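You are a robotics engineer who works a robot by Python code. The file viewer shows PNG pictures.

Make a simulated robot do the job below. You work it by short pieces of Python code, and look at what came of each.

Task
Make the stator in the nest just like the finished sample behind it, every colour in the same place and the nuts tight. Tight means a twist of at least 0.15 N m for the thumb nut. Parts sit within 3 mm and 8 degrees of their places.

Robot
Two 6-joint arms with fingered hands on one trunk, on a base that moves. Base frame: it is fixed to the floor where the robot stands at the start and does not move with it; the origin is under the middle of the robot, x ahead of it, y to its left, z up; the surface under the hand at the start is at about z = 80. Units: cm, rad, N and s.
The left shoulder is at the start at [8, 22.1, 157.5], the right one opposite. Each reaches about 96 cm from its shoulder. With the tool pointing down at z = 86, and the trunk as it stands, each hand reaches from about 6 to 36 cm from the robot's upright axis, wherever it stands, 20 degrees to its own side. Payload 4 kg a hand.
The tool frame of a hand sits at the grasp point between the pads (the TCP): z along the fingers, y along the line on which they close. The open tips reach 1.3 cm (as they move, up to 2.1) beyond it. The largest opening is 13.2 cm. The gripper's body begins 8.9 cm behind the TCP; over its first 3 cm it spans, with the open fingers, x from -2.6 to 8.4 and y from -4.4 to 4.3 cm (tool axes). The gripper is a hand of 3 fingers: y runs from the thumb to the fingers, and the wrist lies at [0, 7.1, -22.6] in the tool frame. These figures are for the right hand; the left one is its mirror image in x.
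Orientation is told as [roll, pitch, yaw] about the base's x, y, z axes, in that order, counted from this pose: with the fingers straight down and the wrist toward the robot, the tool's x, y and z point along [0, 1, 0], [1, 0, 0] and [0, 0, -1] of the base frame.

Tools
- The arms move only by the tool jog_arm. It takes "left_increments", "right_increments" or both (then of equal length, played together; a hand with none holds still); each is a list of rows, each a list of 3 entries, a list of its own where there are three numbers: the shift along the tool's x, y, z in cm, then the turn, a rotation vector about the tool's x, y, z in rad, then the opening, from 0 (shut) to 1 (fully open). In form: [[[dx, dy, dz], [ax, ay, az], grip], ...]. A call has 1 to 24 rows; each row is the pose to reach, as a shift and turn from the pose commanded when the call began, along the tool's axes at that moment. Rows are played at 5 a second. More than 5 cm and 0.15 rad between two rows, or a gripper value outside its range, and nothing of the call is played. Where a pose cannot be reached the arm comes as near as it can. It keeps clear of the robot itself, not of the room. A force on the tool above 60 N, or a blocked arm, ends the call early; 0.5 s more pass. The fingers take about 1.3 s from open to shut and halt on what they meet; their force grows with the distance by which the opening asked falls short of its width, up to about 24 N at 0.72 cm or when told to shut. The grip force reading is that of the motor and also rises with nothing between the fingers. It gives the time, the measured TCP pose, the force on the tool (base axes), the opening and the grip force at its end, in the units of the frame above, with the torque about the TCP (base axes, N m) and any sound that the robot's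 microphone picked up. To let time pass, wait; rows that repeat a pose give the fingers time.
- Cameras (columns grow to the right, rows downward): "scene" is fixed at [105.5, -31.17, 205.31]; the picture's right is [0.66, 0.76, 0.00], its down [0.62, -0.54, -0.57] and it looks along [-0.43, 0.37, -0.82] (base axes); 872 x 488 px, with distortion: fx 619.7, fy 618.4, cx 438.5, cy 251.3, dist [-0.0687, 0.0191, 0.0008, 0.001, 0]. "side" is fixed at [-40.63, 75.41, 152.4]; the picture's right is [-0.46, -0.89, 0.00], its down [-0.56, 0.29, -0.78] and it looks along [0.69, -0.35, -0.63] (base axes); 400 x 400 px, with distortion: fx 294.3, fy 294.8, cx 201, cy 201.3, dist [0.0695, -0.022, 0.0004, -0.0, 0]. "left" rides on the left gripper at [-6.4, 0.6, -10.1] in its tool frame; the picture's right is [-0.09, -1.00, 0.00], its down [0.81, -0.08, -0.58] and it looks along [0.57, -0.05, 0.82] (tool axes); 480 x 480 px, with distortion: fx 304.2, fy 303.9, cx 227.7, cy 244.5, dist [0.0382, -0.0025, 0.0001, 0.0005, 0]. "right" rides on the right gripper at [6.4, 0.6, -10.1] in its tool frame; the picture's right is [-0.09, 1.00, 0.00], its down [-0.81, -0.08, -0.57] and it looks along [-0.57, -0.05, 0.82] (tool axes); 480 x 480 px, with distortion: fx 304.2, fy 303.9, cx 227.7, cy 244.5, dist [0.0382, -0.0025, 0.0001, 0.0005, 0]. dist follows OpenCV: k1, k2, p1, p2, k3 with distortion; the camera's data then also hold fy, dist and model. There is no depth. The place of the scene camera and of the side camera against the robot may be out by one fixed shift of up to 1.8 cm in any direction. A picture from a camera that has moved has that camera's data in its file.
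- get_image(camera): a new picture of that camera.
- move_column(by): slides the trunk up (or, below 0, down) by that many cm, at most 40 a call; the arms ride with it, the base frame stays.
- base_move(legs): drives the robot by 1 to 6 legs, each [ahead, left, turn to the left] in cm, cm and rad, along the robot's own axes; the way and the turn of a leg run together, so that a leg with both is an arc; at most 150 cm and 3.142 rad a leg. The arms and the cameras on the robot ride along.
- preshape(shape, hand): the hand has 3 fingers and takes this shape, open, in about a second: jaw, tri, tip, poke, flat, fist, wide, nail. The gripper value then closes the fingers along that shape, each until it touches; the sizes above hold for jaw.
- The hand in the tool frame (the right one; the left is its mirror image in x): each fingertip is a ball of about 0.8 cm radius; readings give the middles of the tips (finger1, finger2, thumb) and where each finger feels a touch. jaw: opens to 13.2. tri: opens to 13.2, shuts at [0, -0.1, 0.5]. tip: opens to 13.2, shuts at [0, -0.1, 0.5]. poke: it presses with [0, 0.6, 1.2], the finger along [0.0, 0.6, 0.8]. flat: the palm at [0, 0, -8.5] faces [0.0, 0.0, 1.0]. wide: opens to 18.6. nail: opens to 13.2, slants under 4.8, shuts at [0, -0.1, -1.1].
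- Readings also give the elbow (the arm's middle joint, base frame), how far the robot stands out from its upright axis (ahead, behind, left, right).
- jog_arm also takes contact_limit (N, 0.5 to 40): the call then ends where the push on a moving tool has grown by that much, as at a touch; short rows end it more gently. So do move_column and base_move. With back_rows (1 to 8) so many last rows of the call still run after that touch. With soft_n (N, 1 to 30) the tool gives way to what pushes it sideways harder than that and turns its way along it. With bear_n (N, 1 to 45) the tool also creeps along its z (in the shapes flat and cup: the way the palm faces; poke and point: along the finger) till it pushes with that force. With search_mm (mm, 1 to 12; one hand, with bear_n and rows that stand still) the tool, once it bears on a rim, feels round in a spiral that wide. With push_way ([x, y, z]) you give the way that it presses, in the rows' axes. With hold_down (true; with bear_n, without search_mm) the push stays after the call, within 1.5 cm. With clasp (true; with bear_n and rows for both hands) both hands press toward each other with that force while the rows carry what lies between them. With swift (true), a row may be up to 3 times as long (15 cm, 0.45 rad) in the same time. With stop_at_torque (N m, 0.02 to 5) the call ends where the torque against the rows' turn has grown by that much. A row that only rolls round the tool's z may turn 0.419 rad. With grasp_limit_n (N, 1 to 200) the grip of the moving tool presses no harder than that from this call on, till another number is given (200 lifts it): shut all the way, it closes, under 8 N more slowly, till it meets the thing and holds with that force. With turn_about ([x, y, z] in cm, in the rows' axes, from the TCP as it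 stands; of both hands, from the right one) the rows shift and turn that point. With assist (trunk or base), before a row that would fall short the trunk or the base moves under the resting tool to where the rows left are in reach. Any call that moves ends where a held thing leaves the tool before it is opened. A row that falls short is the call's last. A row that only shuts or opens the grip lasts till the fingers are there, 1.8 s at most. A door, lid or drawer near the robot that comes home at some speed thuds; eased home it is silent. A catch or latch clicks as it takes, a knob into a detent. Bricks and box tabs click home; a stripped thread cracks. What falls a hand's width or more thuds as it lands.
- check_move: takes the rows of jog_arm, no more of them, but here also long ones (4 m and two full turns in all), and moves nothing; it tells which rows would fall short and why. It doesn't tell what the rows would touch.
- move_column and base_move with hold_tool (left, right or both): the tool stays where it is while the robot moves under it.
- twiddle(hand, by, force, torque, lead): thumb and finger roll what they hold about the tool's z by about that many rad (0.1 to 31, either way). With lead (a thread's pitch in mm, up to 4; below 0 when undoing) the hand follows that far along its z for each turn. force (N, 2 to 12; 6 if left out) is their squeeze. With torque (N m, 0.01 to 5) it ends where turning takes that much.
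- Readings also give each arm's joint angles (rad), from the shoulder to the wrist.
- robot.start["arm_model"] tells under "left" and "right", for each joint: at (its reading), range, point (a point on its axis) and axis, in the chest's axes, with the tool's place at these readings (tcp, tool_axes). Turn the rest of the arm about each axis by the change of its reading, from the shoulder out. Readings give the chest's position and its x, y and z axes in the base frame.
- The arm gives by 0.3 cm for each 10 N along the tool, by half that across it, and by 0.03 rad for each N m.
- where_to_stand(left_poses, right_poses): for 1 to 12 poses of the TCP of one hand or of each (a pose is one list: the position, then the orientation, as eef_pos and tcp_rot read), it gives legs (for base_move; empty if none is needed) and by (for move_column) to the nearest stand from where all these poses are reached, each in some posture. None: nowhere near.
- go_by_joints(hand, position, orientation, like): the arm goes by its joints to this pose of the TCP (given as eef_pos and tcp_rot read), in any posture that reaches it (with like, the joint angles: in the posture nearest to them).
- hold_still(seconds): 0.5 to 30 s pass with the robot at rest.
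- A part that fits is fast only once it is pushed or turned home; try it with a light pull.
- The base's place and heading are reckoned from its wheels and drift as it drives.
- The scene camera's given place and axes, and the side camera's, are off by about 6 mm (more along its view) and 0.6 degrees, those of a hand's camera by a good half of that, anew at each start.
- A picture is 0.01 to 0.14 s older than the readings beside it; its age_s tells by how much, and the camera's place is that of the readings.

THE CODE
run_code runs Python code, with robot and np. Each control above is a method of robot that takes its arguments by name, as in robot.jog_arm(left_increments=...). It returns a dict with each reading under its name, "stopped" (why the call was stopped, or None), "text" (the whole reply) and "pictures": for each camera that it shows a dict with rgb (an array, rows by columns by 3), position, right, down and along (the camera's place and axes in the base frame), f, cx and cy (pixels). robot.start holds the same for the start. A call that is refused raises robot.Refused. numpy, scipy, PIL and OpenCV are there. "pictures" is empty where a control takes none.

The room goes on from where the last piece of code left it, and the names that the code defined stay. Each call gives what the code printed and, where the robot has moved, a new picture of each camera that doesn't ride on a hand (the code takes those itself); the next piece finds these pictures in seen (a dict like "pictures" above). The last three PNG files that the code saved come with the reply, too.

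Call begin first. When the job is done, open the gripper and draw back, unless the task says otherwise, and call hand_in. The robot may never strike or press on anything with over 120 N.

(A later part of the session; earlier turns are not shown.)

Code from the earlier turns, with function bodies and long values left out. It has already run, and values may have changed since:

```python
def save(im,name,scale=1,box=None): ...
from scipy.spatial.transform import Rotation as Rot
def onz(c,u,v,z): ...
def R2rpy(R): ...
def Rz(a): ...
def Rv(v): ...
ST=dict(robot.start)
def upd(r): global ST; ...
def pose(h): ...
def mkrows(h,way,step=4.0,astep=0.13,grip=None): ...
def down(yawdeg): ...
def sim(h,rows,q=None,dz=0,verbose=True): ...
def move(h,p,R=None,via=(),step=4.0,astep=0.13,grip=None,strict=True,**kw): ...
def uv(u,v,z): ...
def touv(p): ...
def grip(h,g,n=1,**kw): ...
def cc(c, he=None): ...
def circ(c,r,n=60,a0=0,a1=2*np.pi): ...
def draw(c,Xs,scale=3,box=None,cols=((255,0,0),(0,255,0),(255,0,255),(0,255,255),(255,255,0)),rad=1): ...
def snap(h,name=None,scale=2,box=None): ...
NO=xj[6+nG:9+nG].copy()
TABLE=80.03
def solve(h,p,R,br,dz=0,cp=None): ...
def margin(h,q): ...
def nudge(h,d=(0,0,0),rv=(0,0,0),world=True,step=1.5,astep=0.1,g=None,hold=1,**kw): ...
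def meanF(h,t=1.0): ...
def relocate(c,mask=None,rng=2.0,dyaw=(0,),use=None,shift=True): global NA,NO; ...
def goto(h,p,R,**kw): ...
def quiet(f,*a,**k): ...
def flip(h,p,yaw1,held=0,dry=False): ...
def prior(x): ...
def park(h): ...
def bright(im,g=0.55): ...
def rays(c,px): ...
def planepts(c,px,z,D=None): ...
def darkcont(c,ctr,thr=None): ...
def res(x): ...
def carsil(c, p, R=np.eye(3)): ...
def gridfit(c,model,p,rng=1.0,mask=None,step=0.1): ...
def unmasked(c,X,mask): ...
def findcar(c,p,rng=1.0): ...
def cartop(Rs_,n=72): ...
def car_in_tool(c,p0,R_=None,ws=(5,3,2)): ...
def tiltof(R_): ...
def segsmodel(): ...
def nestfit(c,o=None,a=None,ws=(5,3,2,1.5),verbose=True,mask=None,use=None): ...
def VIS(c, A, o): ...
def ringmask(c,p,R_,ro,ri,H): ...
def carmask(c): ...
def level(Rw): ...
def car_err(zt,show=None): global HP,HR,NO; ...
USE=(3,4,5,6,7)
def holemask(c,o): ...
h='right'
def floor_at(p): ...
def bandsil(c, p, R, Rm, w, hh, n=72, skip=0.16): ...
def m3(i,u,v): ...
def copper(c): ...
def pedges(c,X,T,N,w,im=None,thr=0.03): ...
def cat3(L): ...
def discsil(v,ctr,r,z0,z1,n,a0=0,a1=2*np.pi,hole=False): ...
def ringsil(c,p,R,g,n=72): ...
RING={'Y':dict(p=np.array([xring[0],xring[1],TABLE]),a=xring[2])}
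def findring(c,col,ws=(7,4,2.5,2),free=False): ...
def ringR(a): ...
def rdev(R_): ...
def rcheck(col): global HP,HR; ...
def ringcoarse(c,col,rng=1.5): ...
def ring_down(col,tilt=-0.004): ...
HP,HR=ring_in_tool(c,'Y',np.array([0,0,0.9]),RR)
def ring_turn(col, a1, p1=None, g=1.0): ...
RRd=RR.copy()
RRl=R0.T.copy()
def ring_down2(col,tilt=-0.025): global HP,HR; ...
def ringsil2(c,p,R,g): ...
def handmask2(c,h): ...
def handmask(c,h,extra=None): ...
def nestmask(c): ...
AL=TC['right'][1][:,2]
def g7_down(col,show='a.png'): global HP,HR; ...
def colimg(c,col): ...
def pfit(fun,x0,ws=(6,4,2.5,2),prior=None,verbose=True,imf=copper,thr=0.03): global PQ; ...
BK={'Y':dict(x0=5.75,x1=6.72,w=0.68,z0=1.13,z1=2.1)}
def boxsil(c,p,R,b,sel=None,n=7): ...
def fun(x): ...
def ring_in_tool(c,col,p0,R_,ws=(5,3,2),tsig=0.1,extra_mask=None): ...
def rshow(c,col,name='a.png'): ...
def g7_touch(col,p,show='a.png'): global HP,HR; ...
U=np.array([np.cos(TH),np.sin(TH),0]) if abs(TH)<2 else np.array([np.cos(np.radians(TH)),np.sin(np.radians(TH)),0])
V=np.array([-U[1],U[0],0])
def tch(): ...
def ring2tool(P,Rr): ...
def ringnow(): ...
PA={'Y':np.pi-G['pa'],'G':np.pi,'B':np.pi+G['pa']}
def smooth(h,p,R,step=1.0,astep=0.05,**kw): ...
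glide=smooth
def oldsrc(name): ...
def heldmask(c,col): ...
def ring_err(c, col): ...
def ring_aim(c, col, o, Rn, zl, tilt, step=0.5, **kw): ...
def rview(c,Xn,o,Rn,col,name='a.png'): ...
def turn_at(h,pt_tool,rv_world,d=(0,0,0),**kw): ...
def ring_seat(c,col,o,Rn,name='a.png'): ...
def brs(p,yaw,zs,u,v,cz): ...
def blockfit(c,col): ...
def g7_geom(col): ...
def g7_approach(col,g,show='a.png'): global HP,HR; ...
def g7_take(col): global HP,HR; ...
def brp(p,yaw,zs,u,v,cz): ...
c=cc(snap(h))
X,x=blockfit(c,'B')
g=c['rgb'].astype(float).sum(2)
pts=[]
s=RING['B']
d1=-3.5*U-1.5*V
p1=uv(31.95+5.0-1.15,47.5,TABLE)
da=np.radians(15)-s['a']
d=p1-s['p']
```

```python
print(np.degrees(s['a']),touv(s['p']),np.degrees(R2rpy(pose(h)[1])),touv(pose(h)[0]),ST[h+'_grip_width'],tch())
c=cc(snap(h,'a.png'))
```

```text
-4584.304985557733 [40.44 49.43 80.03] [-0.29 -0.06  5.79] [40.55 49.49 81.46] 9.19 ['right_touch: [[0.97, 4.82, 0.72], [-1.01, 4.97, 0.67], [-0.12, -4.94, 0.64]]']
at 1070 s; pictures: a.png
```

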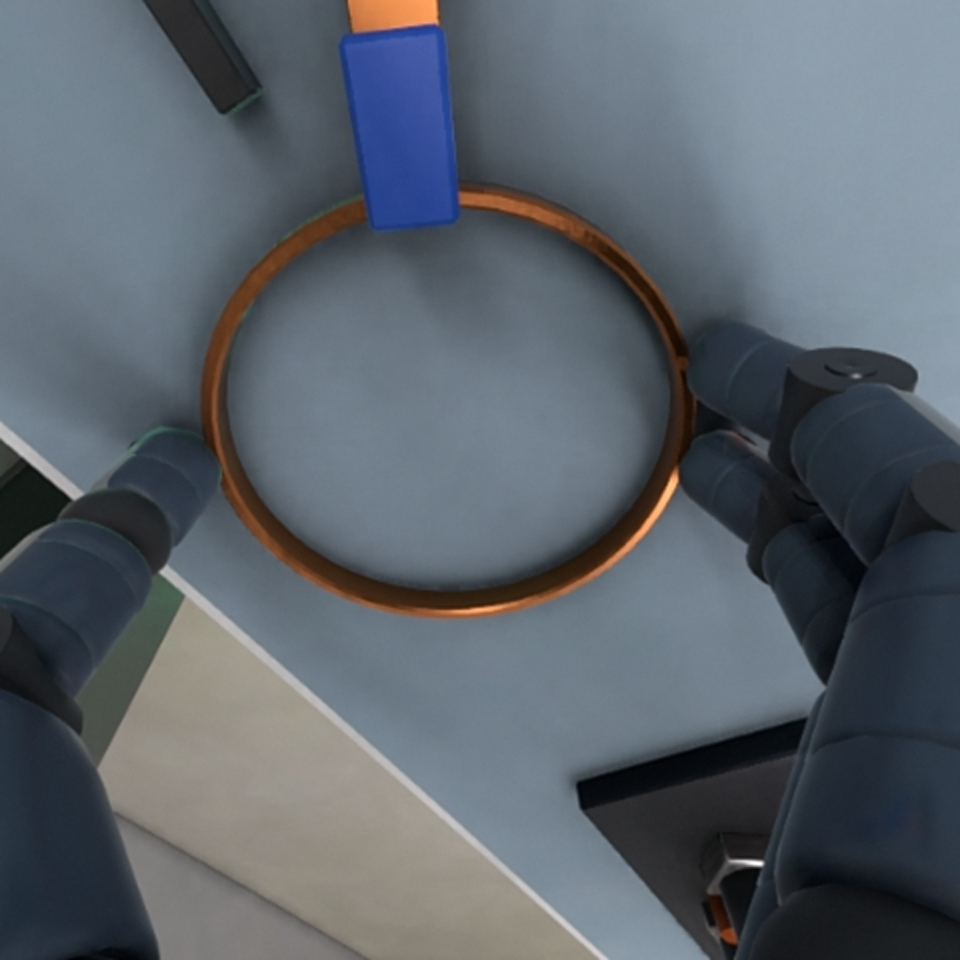

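```python
s['a']=np.radians(95.7)
grip(h,0.85,1); r=quiet(nudge,h,[0,0,-0.5],step=0.06,contact_limit=2.5); nudge(h,[0,0,0.05]); grip(h,0.0,1,grasp_limit_n=4); print('w',ST[h+'_grip_width'],tch(),meanF(h,.5))
da=np.radians(15)-s['a']; d=-1.0*V
nudge(h,d+[0,0,0.03],[0,0,da],astep=0.08); print(ST[h+'_grip_width'],tch()); s['p']=s['p']+d; s['a']+=da
c=cc(snap(h,'b.png'))
assert ST[h+'_grip_width']>8.8
p1=uv(31.95+5.0-1.15,47.5,TABLE); d=p1-s['p']; nudge(h,d,step=0.5); print(ST[h+'_grip_width'],tch())
grip(h,0.9,2); nudge(h,[0,0,6],step=1); nudge(h,[2.5,0,0],world=False); s['p']=p1
c=cc(snap(h)); ringcoarse(c,'B'); X=findring(c,'B'); save(draw(c,X,2,rad=.8),'a.png'); print(touv(s['p']))
```

```text
w 9.28 ['right_touch: [[1.03, 5.02, 0.89], [-1.01, 4.86, 0.7], [-0.12, -4.94, 0.71]]'] [-0.3   0.1   1.38]
9.14 ['right_touch: [[0.98, 4.85, 0.85], [-1.05, 4.85, 0.78], [-0.02, -4.91, 0.76]]']
8.98 ['right_touch: [[1.08, 4.67, 0.77], [-0.98, 4.85, 0.73], [-0.03, -4.81, 0.76]]']
coarse [ 9.21 59.16 80.03] 0.22 16 0.25
ring B [ 9.15 59.12 80.03] 16.4 (188, 0.34) []
[35.92 47.85 80.03]
at 1086 s; pictures: scene, side, b.png, a.png
```

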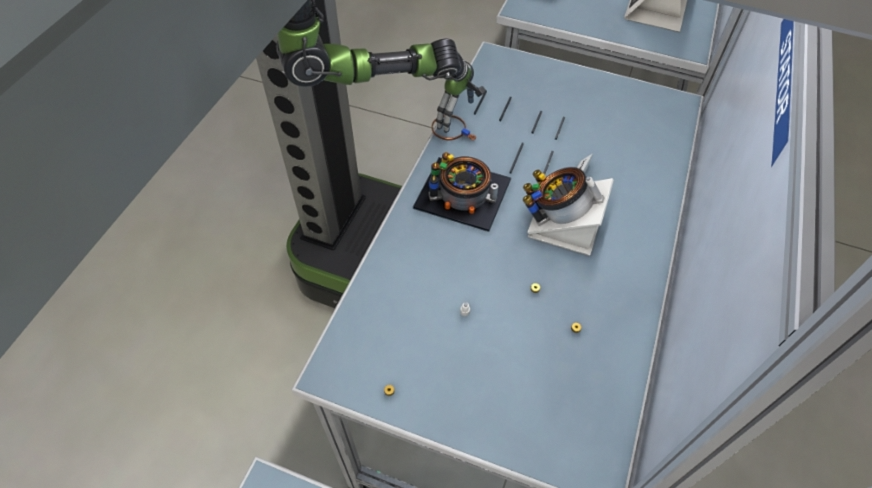

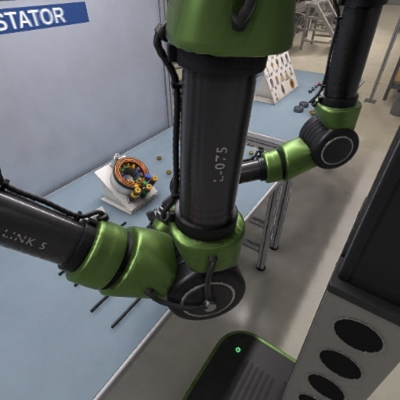

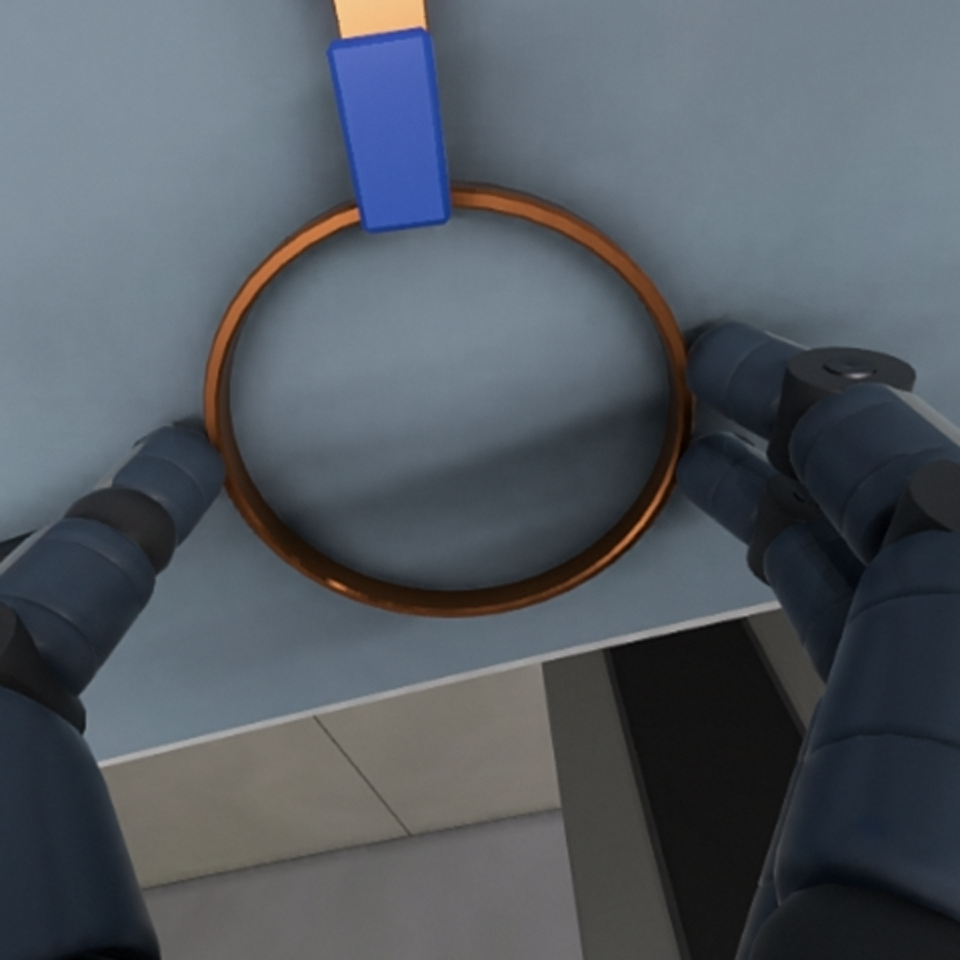

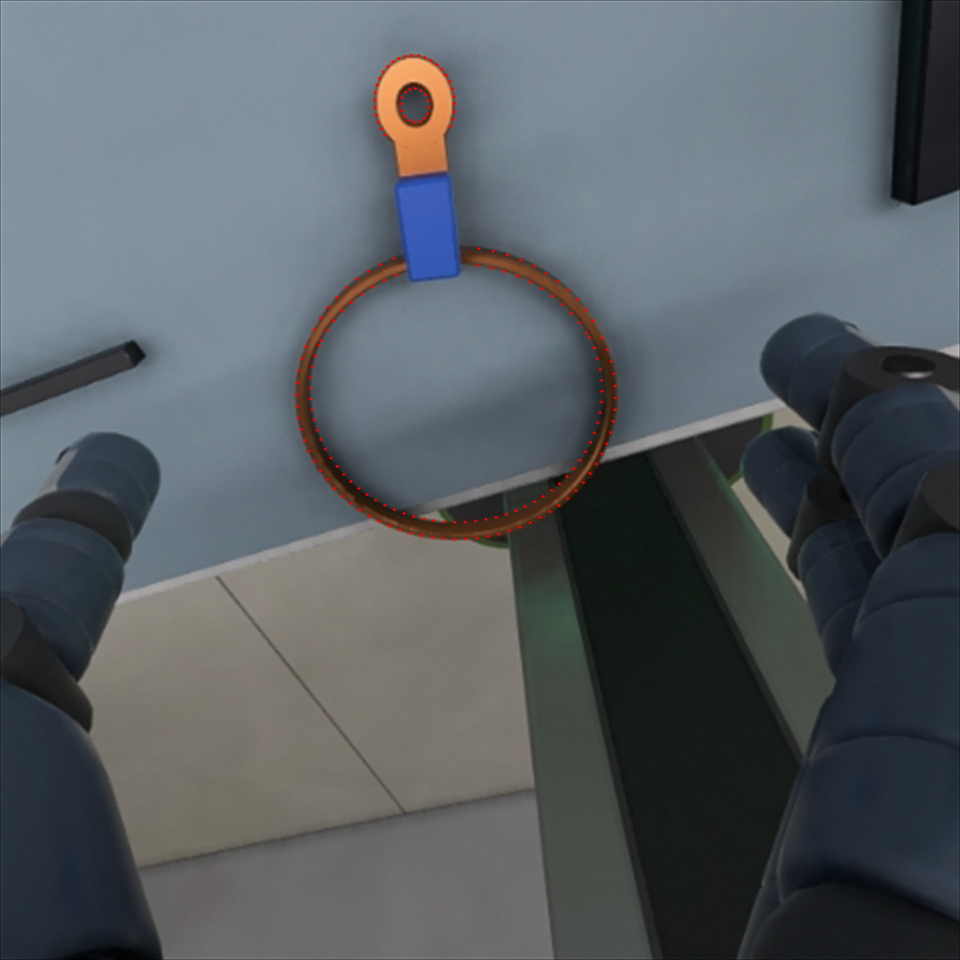

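```python
RR=RRl
Rin,want=g7_geom('B'); R=Rz(s['a'])@Rin.T
print([margin(h,solve(h,s['p']+[0,0,z]-R@want,R,1)) for z in (0,4.5)])
rows=mkrows(h,[(s['p']+[0,0,6]-R@want,R)]); print(sim(h,rows)[0])
move(h,s['p']+[0,0,6]-R@want,R)
g7_approach('B',0.92)
```

```text
[np.float64(0.45449428725312147), np.float64(0.3191960450936331)]
maxerr 0.00 at 0/13 qend [-0.78  0.03  0.    1.38  0.49 -1.73  1.01] q6 min -1.73
0.0012948428261096566
[[1.19, 6.91, 0.48], [-1.2, 6.94, 0.51], [-0.02, -7.03, 0.38]] tilt [6.64 0.   0.  ] want [ 0.   -0.77  1.33]
ring B [ 9.15 58.9  80.03] 16.3 (173, 0.55) []
err [-0.06 -0.   -2.03] rot [0.64 0.88 0.02] (207, 0.38)
err [ 0.05 -0.08 -1.13] rot [0.61 0.46 0.29] (193, 0.41)
err [-0.05  0.11 -0.56] [ 1.    0.05 -0.4 ] (188, 0.38)
at 1094 s; pictures: scene, side, a.png
```

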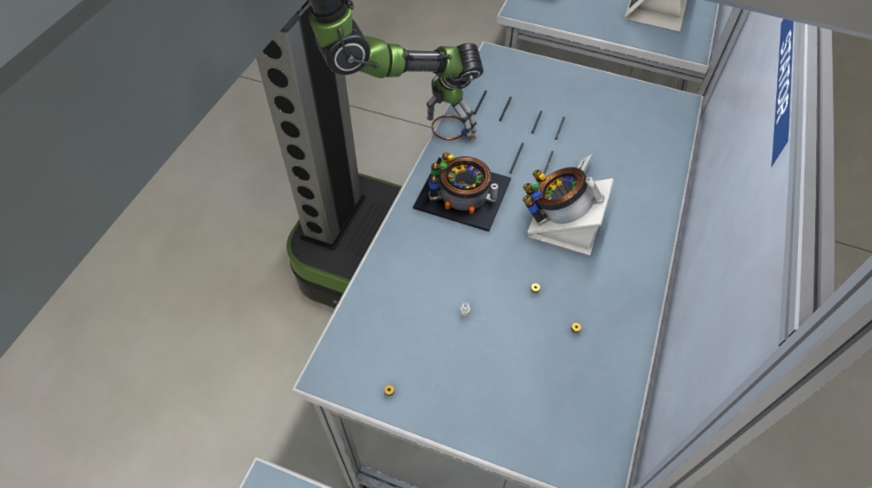

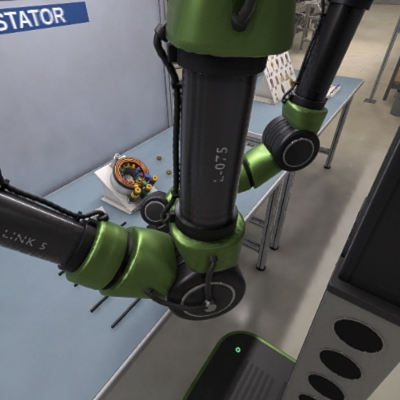

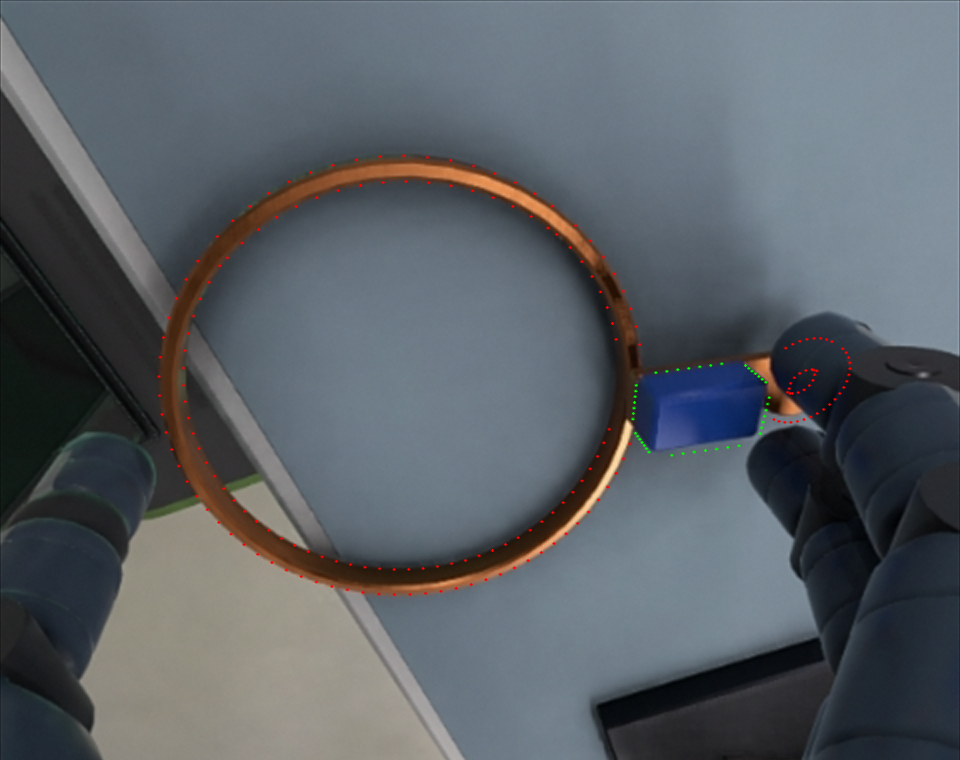

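```python
upd(robot.hold_still(seconds=0.5)); print(ST[h+'_fingertips'])
Rin,want=g7_geom('B'); print(want,rdev(Rin))
c=rcheck('B'); e=Rin.T@(HP+0.22*AL-want); yaw=Rot.from_matrix(Rin.T@HR).as_rotvec()[2]; print(e,np.degrees(Rot.from_matrix(Rin.T@HR).as_rotvec()))
nudge(h,Rin@[e[0],e[1]+7*yaw,0],world=False)
c=rcheck('B'); e=Rin.T@(HP+0.22*AL-want); yaw=Rot.from_matrix(Rin.T@HR).as_rotvec()[2]; print(e,np.degrees(Rot.from_matrix(Rin.T@HR).as_rotvec()))
r=quiet(nudge,h,Rin@[e[0],e[1]+7*yaw,e[2]-0.03],world=False,step=0.06,contact_limit=1.5); print(r['stopped'] is not None,meanF(h,0.6),tch())
c=cc(snap(h)); HP,HR=ring_in_tool(c,'B',want-0.22*AL,Rin); e=Rin.T@(HP+0.22*AL-want); print('before',e,np.degrees(Rot.from_matrix(Rin.T@HR).as_rotvec()),PQ); rshow(c,'B','a.png')
```

```text
[[1.19, 6.91, 0.48], [-1.2, 6.94, 0.51], [-0.02, -7.03, 0.38]]
[ 0.   -0.77  1.33] [6.64 0.   0.  ]
held [ 0.17 -0.86  1.71] [6.67 1.06 0.42] (188, 0.37) 12.13 0.1
[-0.03  0.05 -0.57] [ 1.08  0.03 -0.36]
held [ 0.18 -0.86  1.71] [6.62 1.03 0.4 ] (187, 0.38) 12.13 0.2
[-0.04  0.05 -0.57] [ 1.05 -0.02 -0.34]
False [0.33 0.1  0.35] []
before [-0.04  0.09  0.01] [ 1.1  -0.08 -0.75] (178, 0.36)
at 1098 s; pictures: scene, side, a.png
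```

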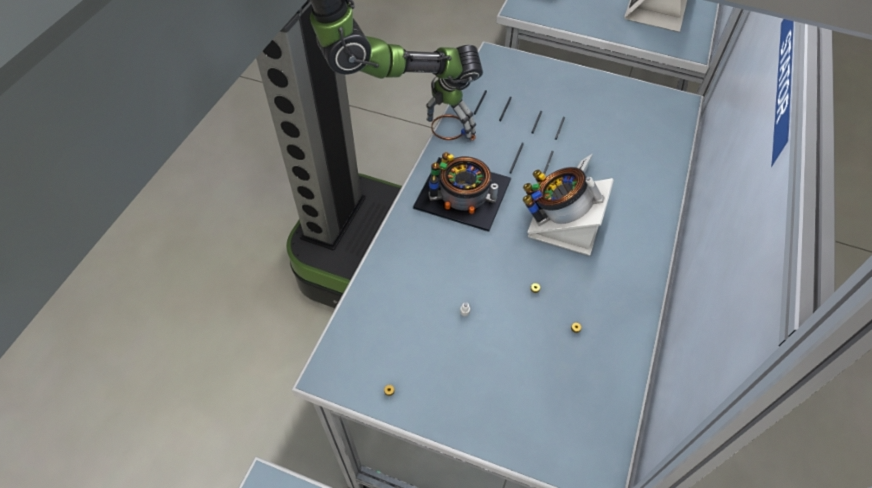

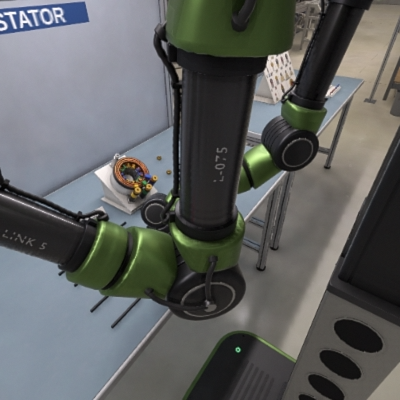

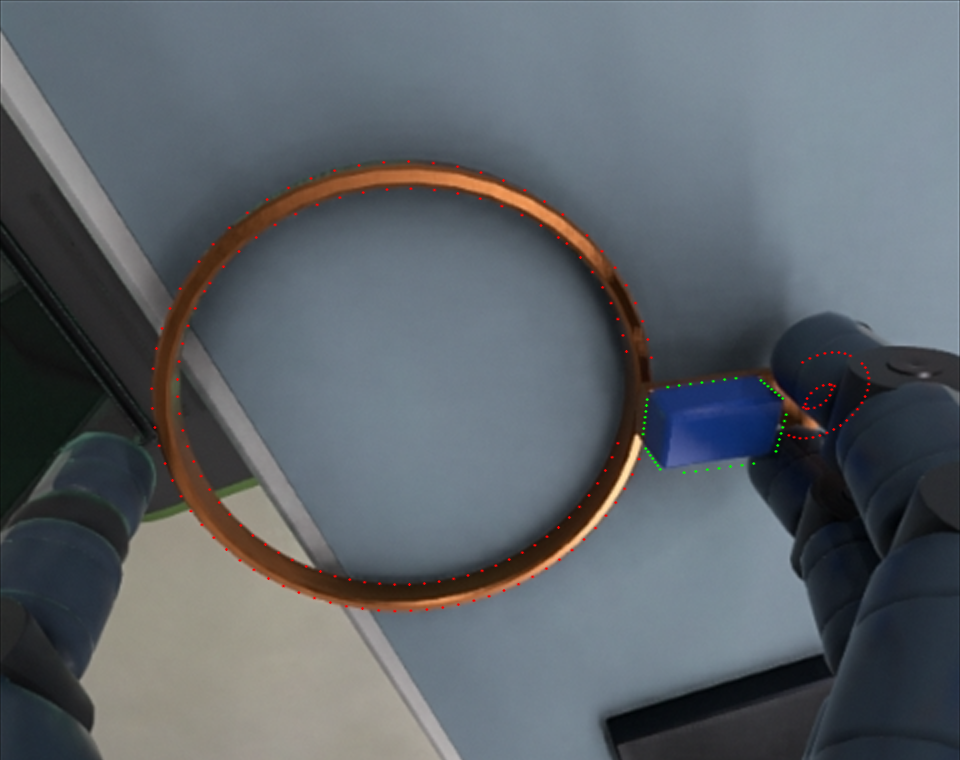

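```python
grip(h,0.0,1,grasp_limit_n=4); print(meanF(h,0.6),tch(),ST[h+'_fingertips']); c=rcheck('B')
nudge(h,[0,0,1.0],step=0.15); print(meanF(h,0.6),tch(),ST[h+'_fingertips']); c=rcheck('B'); rshow(c,'B','b.png')
```

```text
[-0.47  0.25  0.81] ['right_touch: [[0.72, 6.32, 0.58], [-0.75, 6.13, 0.51], [0.03, -5.87, 0.28]]'] [[1.13, 6.42, 0.46], [-1.16, 6.41, 0.47], [-0.02, -6.6, 0.36]]
held [ 0.21 -1.14  1.06] [6.77 1.26 0.54] (168, 0.36) 11.15 4.0
[ 0.05 -0.47 -0.85] ['right_touch: [[0.62, 5.98, 0.37], [-0.7, 6.0, 0.4], [0.04, -5.92, 0.31]]'] [[1.13, 6.42, 0.46], [-1.16, 6.41, 0.47], [-0.02, -6.6, 0.36]]
held [ 0.2  -1.13  1.08] [6.83 0.88 0.82] (163, 0.35) 11.17 4.0
at 1102 s; pictures: scene, side, b.png
```

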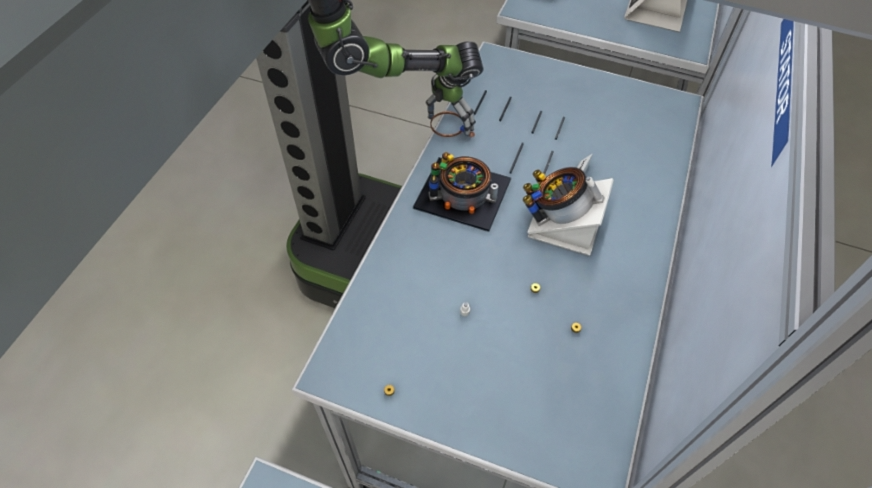

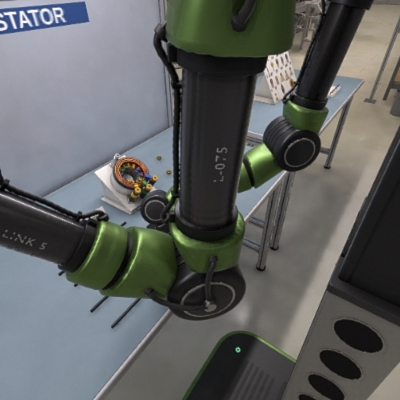

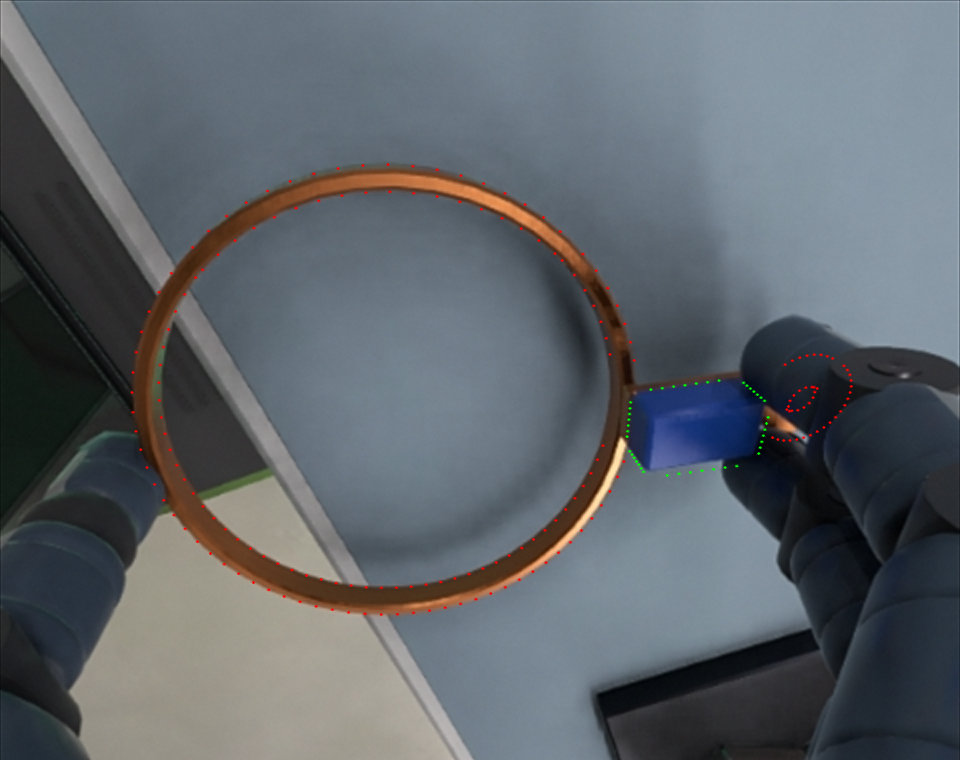

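```python
nudge(h,[0,0,0.9],step=0.2); nudge(h,5*U,step=0.5); print(tch()); c=rcheck('B')
W=[(uv(44,47.5,82),-20),(uv(45,47.5,82),-60),(uv(45,47.5,91.8),-75),(uv(47,37,91.8),-100),(NO+[0,0,5],-118)]
rows=mkrows(h,[ring2tool(P,Rz(np.radians(y))) for P,y in W],1.5,0.07); e,qs=sim(h,rows,verbose=False); m_=min(margin(h,q) for q in qs); print(len(rows),e,m_,np.abs(np.diff(qs,axis=0)).max())
assert e<0.05 and m_>0.1
for P,y in W:
    glide(h,*ring2tool(P,Rz(np.radians(y))),step=0.9); c=rcheck('B'); assert ST[h+'_grip_width']>10.7
print(tch())
Xn=relocate(c,heldmask(c,'B'),rng=2.0,dyaw=(-0.02,0,0.02),use=USE); o,Rn,Xn,e,rv,L=ring_err(c,'B'); rview(c,Xn,o,Rn,'B')
```

```text
['right_touch: [[0.59, 5.99, 0.33], [-0.65, 5.94, 0.43], [-0.03, -5.85, 0.38]]']
held [ 0.19 -1.14  1.14] [ 6.98  0.14 -0.26] (165, 0.3) 11.17 3.8
42 0.017620926520679127 0.2518683546391527 0.07010427820052612
held [ 0.19 -1.11  1.17] [ 7.03  0.16 -0.22] (163, 0.23) 11.2 4.0
held [ 0.2  -1.11  1.18] [7.38 0.12 0.21] (166, 0.21) 11.2 4.1
held [ 0.2  -1.11  1.17] [7.03 0.19 1.22] (163, 0.3) 11.2 4.2
held [ 0.23 -1.06  1.11] [7.44 0.76 1.38] (164, 0.21) 11.19 3.8
held [ 0.22 -1.05  1.12] [8.18 0.84 1.64] (142, 0.34) 11.19 4.1
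['right_touch: [[0.6, 6.0, 0.37], [-0.74, 6.04, 0.27], [-0.01, -5.94, 0.29]]']
fit n=394 inl=0.88 med=0.23
nest moved [-0.13 -0.13 -0.  ] yaw 0.06
fit n=395 inl=0.88 med=0.22
nest [-0. -0.  0.] yaw -0.00 | ring [-0.31  0.26  4.97] rot [ 0.15  0.76 -1.44] lug [-0.3   0.05  5.86]
at 1127 s; pictures: scene, side, a.png
```

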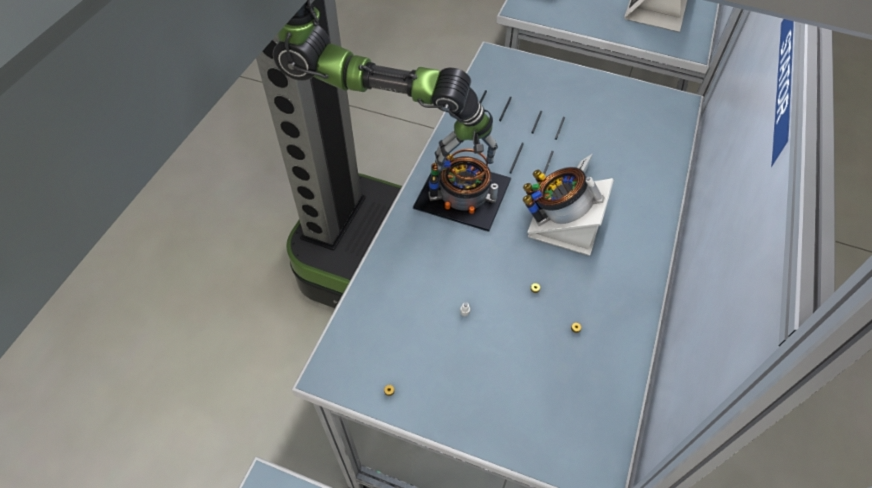

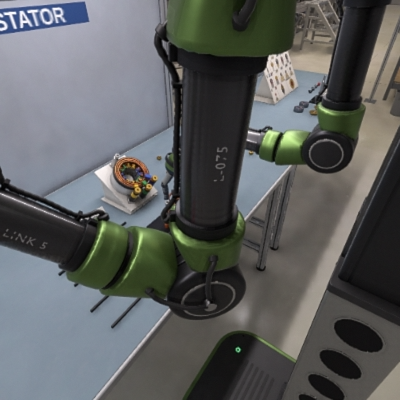

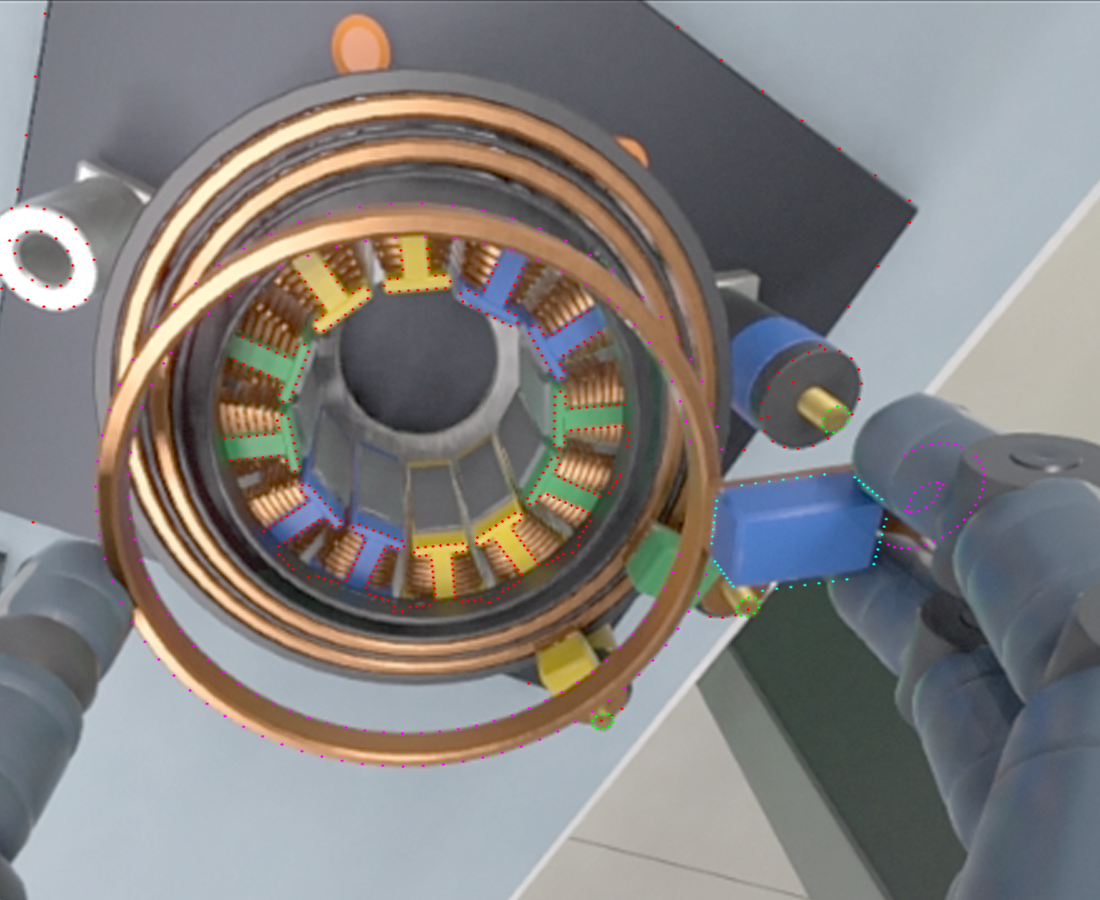

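```python
r=ring_aim(c,'B',o,Rn,3.4,5.3,contact_limit=2)
c=rcheck('B'); o,Rn,Xn,e,rv,L=ring_err(c,'B')
r=ring_aim(c,'B',o,Rn,2.75,5.3,contact_limit=2)
c=rcheck('B'); o,Rn,Xn,e,rv,L=ring_err(c,'B'); rview(c,Xn,o,Rn,'B'); Rp=Rn@Rz(PA['B']); print(Rp.T@meanF(h,0.5),tch())
```

```text
held [ 0.23 -1.08  1.12] [7.43 0.73 1.41] (129, 0.24) 11.19 4.0
fit n=394 inl=0.85 med=0.27
nest [ 0.1  -0.03  0.12] yaw 0.14 | ring [-0.06  0.02  3.17] rot [0.03 4.51 0.34] lug [-0.    0.07  3.51]
held [ 0.23 -1.07  1.09] [7.17 0.78 1.15] (102, 0.34) 11.19 3.3
fit n=397 inl=0.84 med=0.25
nest [-0.09 -0.02  0.14] yaw 0.09 | ring [0.01 0.01 2.43] rot [0.09 4.85 0.14] lug [0.07 0.02 2.72]
[-0.06  0.05 -1.22] ['right_touch: [[0.63, 5.89, 0.24], [-0.71, 6.02, 0.29], [-0.02, -5.93, 0.25]]']
at 1130 s; pictures: scene, side, a.png
```

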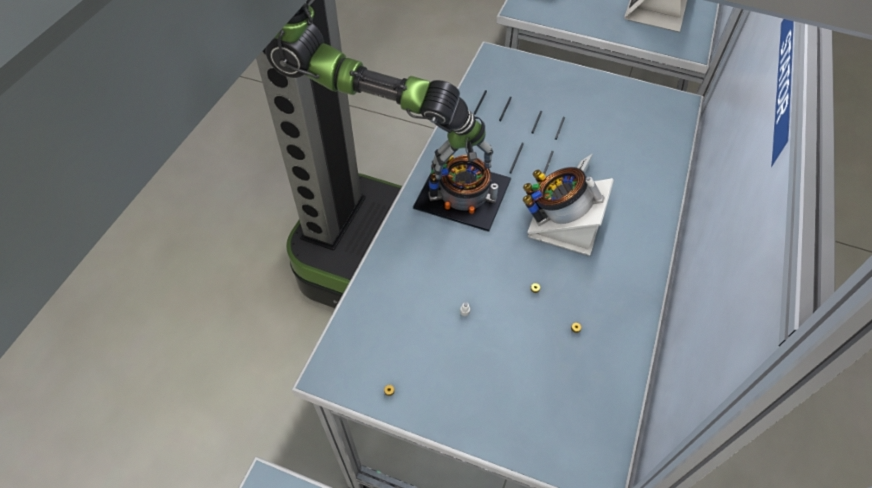

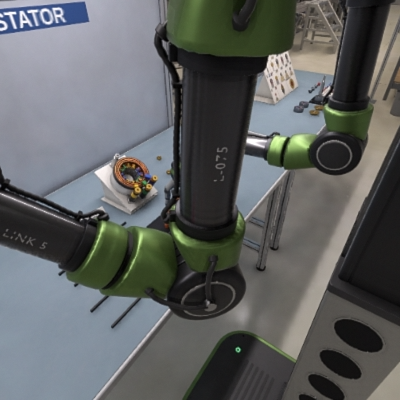

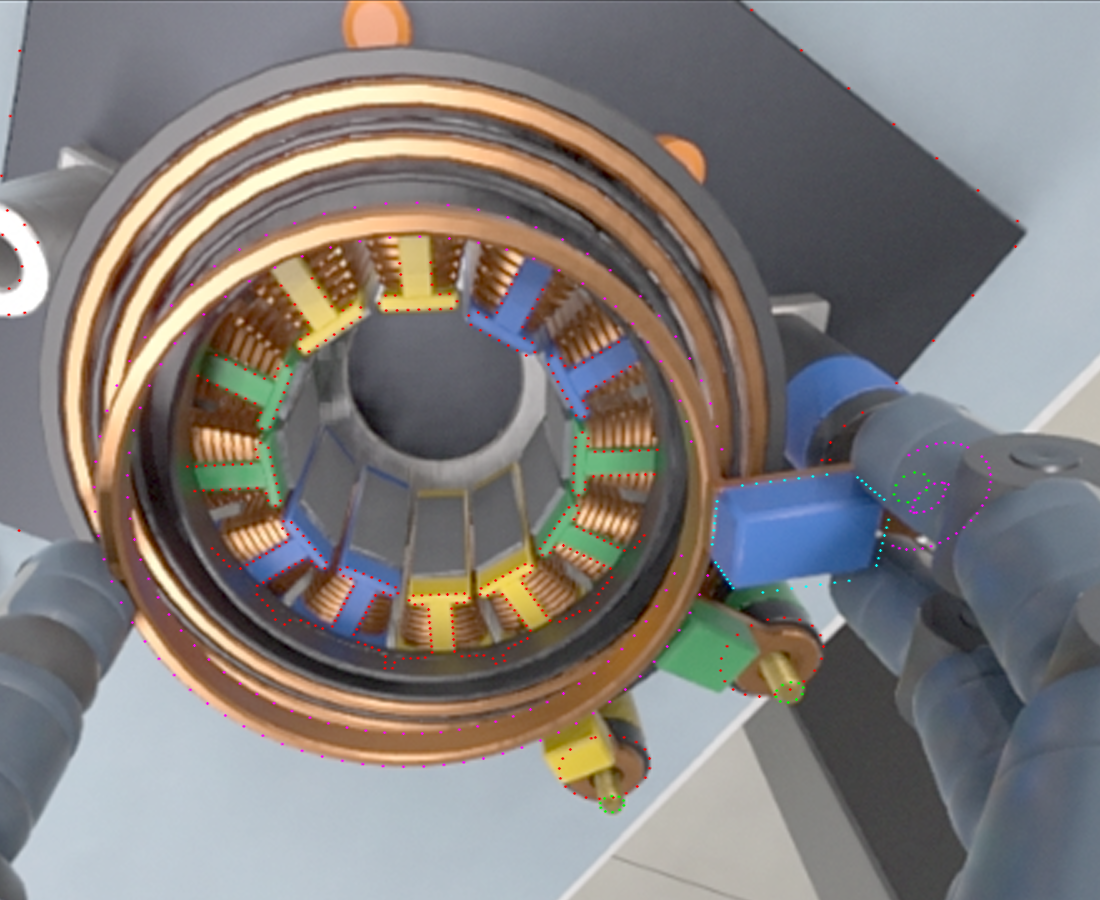

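```python
nudge(h,Rp@[-0.07,-0.04,-0.15])
c=rcheck('B'); o,Rn,Xn,e,rv,L=ring_err(c,'B')
r=nudge(h,[0,0,-0.75],step=0.04,contact_limit=1.5); print(Rp.T@meanF(h,0.8),tch())
c=rcheck('B'); o,Rn,Xn,e,rv,L=ring_err(c,'B'); rview(c,Xn,o,Rn,'B')
```

```text
held [ 0.23 -1.06  1.08] [6.68 0.84 0.86] (102, 0.32) 11.2 4.1
fit n=396 inl=0.82 med=0.28
nest [-0.08  0.06  0.13] yaw 0.06 | ring [-0.12 -0.08  2.29] rot [0.14 4.24 0.41] lug [-0.07 -0.02  2.67]
[ 0.27 -0.28 -1.1 ] ['right_touch: [[0.59, 6.01, 0.3], [-0.78, 5.96, 0.39], [-0.01, -5.78, 0.22]]']
held [ 0.24 -1.05  1.14] [9.83 1.3  2.78] (115, 0.39) 11.2 3.9
fit n=396 inl=0.82 med=0.25
nest [-0.06  0.01  0.07] yaw 0.12 | ring [-0.06 -0.02  1.58] rot [ 0.7   7.52 -1.53] lug [-0.01 -0.25  1.49]
at 1135 s; pictures: scene, side, a.png
```

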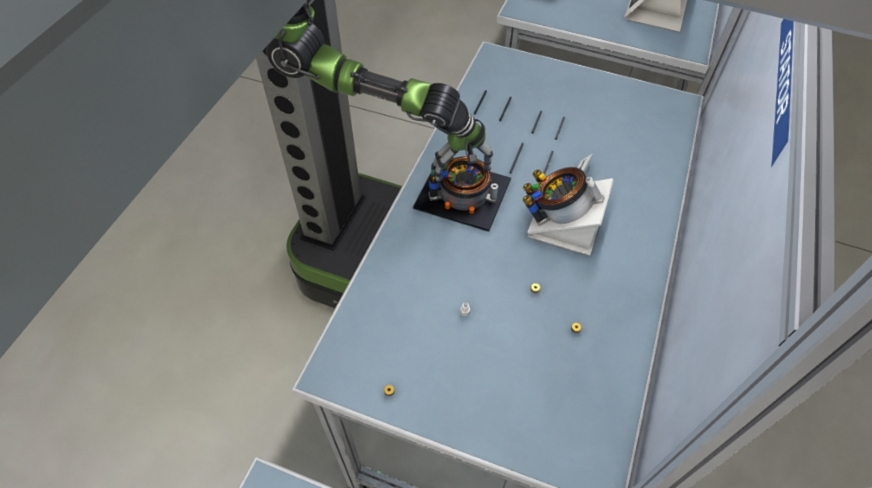

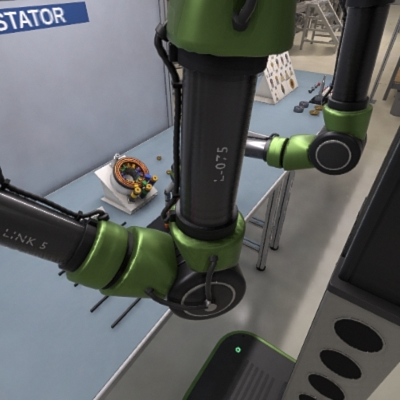

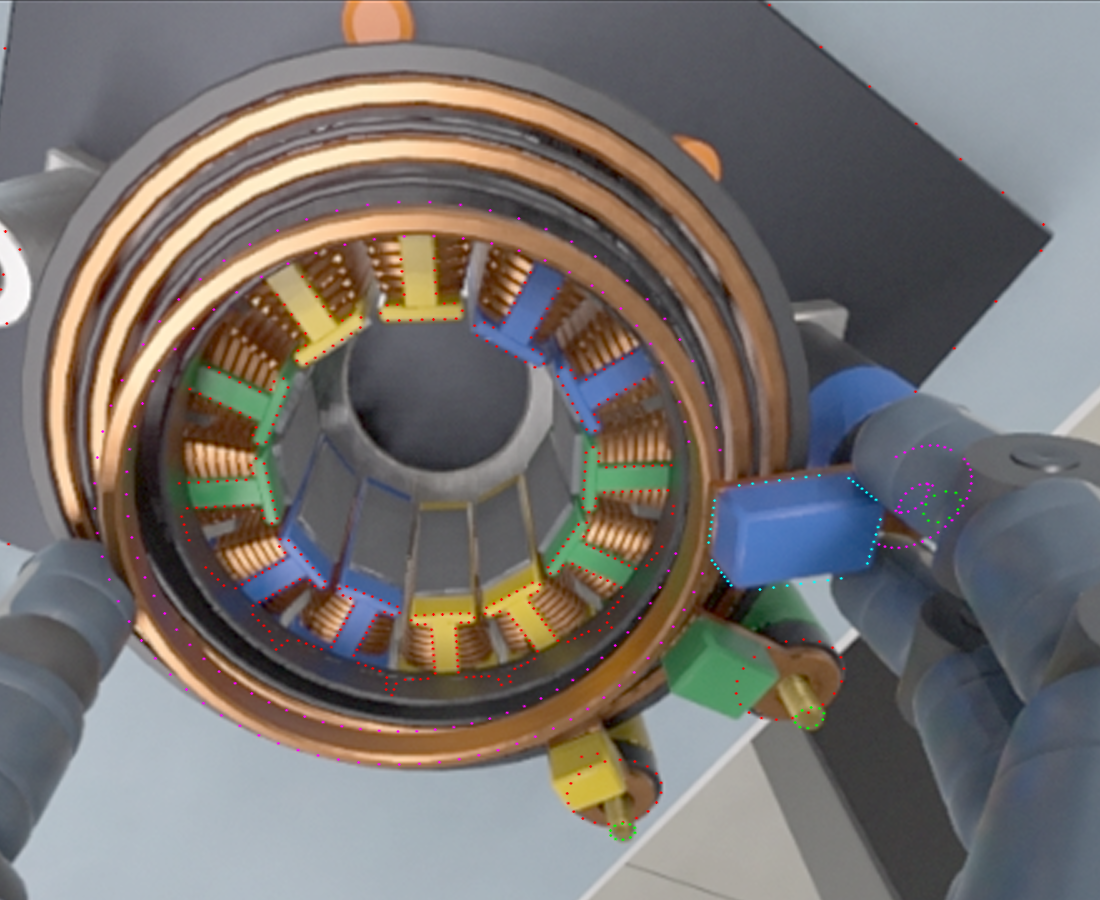

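```python
HP=np.array([0.23,-1.07,1.1]); HR=Rv(np.radians([7.2,0.8,1.2]))@RRl
r=nudge(h,[0,0,-0.6],step=0.04,contact_limit=1.5); print(Rp.T@meanF(h,0.8),tch())
c=cc(snap(h)); o,Rn,Xn,e,rv,L=ring_err(c,'B'); rview(c,Xn,o,Rn,'B')
```

```text
STOP: stopped in row 11 (right hand): the force on the tool changed by as much as was asked; the commanded pose now lies on the row's line, as far along as the tool got
[ 0.74  0.52 -0.57] ['right_touch: [[0.62, 6.07, 0.31], [-0.73, 6.01, 0.32], [0.0, -5.87, 0.42]]']
fit n=383 inl=0.83 med=0.25
nest [-0.18 -0.09  0.22] yaw 0.07 | ring [-0.09 -0.09  1.3 ] rot [0.16 4.9  0.07] lug [-0.03 -0.09  1.58]
at 1139 s; pictures: scene, side, a.png
```

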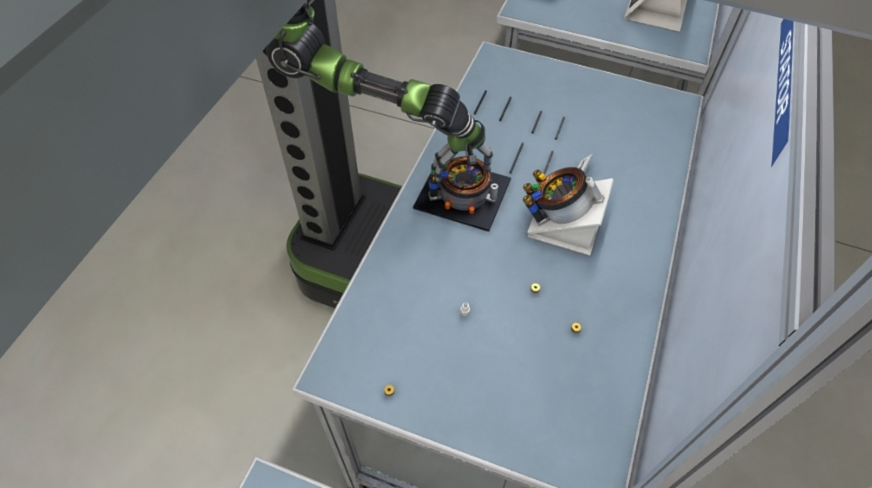

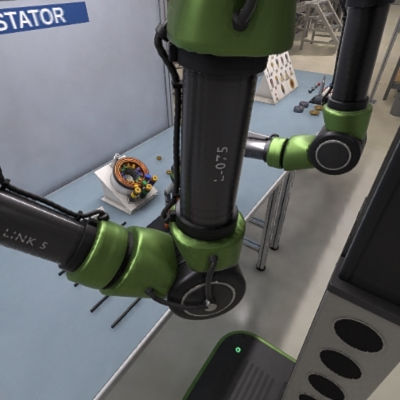

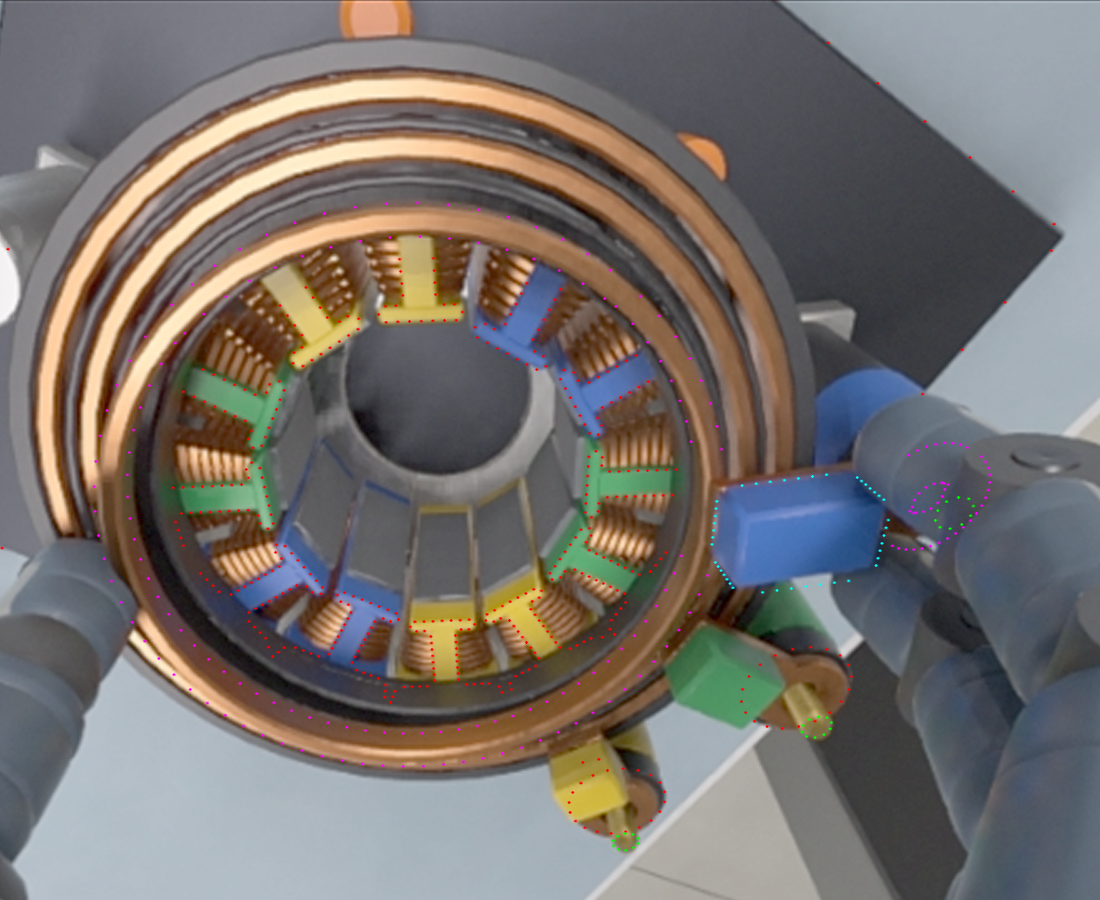

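```python
nudge(h,Rp@[0.04,0.04,0.0]); print(Rp.T@meanF(h,0.6),tch())
grip(h,0.93,2); print(Rp.T@meanF(h,0.6),tch())
nudge(h,[0,0,1.5],step=0.2); print(meanF(h,0.5),tch()); nudge(h,[0,0,4],step=1)
c=cc(snap(h)); o,Rn,Xn=nestfit(c,mask=handmask(c,h)); print(o-NO)
Xs=[np.vstack(ring_seat(c,k,o,Rn)) for k in 'BGY']
d=dict(c); d['rgb']=bright(c['rgb']); save(draw(d,Xs+[circ([0,0,1.1],r_,90)[0]@Rn.T+o for r_ in (4.82,)],3,(40,10,410,300),rad=.8),'a.png'); save(c['rgb'],'b.png',2)
```

```text
[ 0.11 -0.52 -0.62] ['right_touch: [[0.61, 6.13, 0.31], [-0.8, 6.03, 0.37], [-0.01, -5.82, 0.27]]']
[-0.3   0.43 -0.02] ['right_touch: [-, -, [-0.07, -6.84, 1.22]]']
[-0.18  0.02 -0.06] []
fit n=435 inl=0.85 med=0.23
[-0.08  0.11  0.06]
B seat: lug side dz 0.01 yaw -0.25 (69, 0.47)
G seat: lug side dz 0.04 yaw 0.35 (68, 0.42)
Y seat: lug side dz 0.02 yaw 0.09 (66, 0.56)
at 1146 s; pictures: scene, side, a.png, b.png
```

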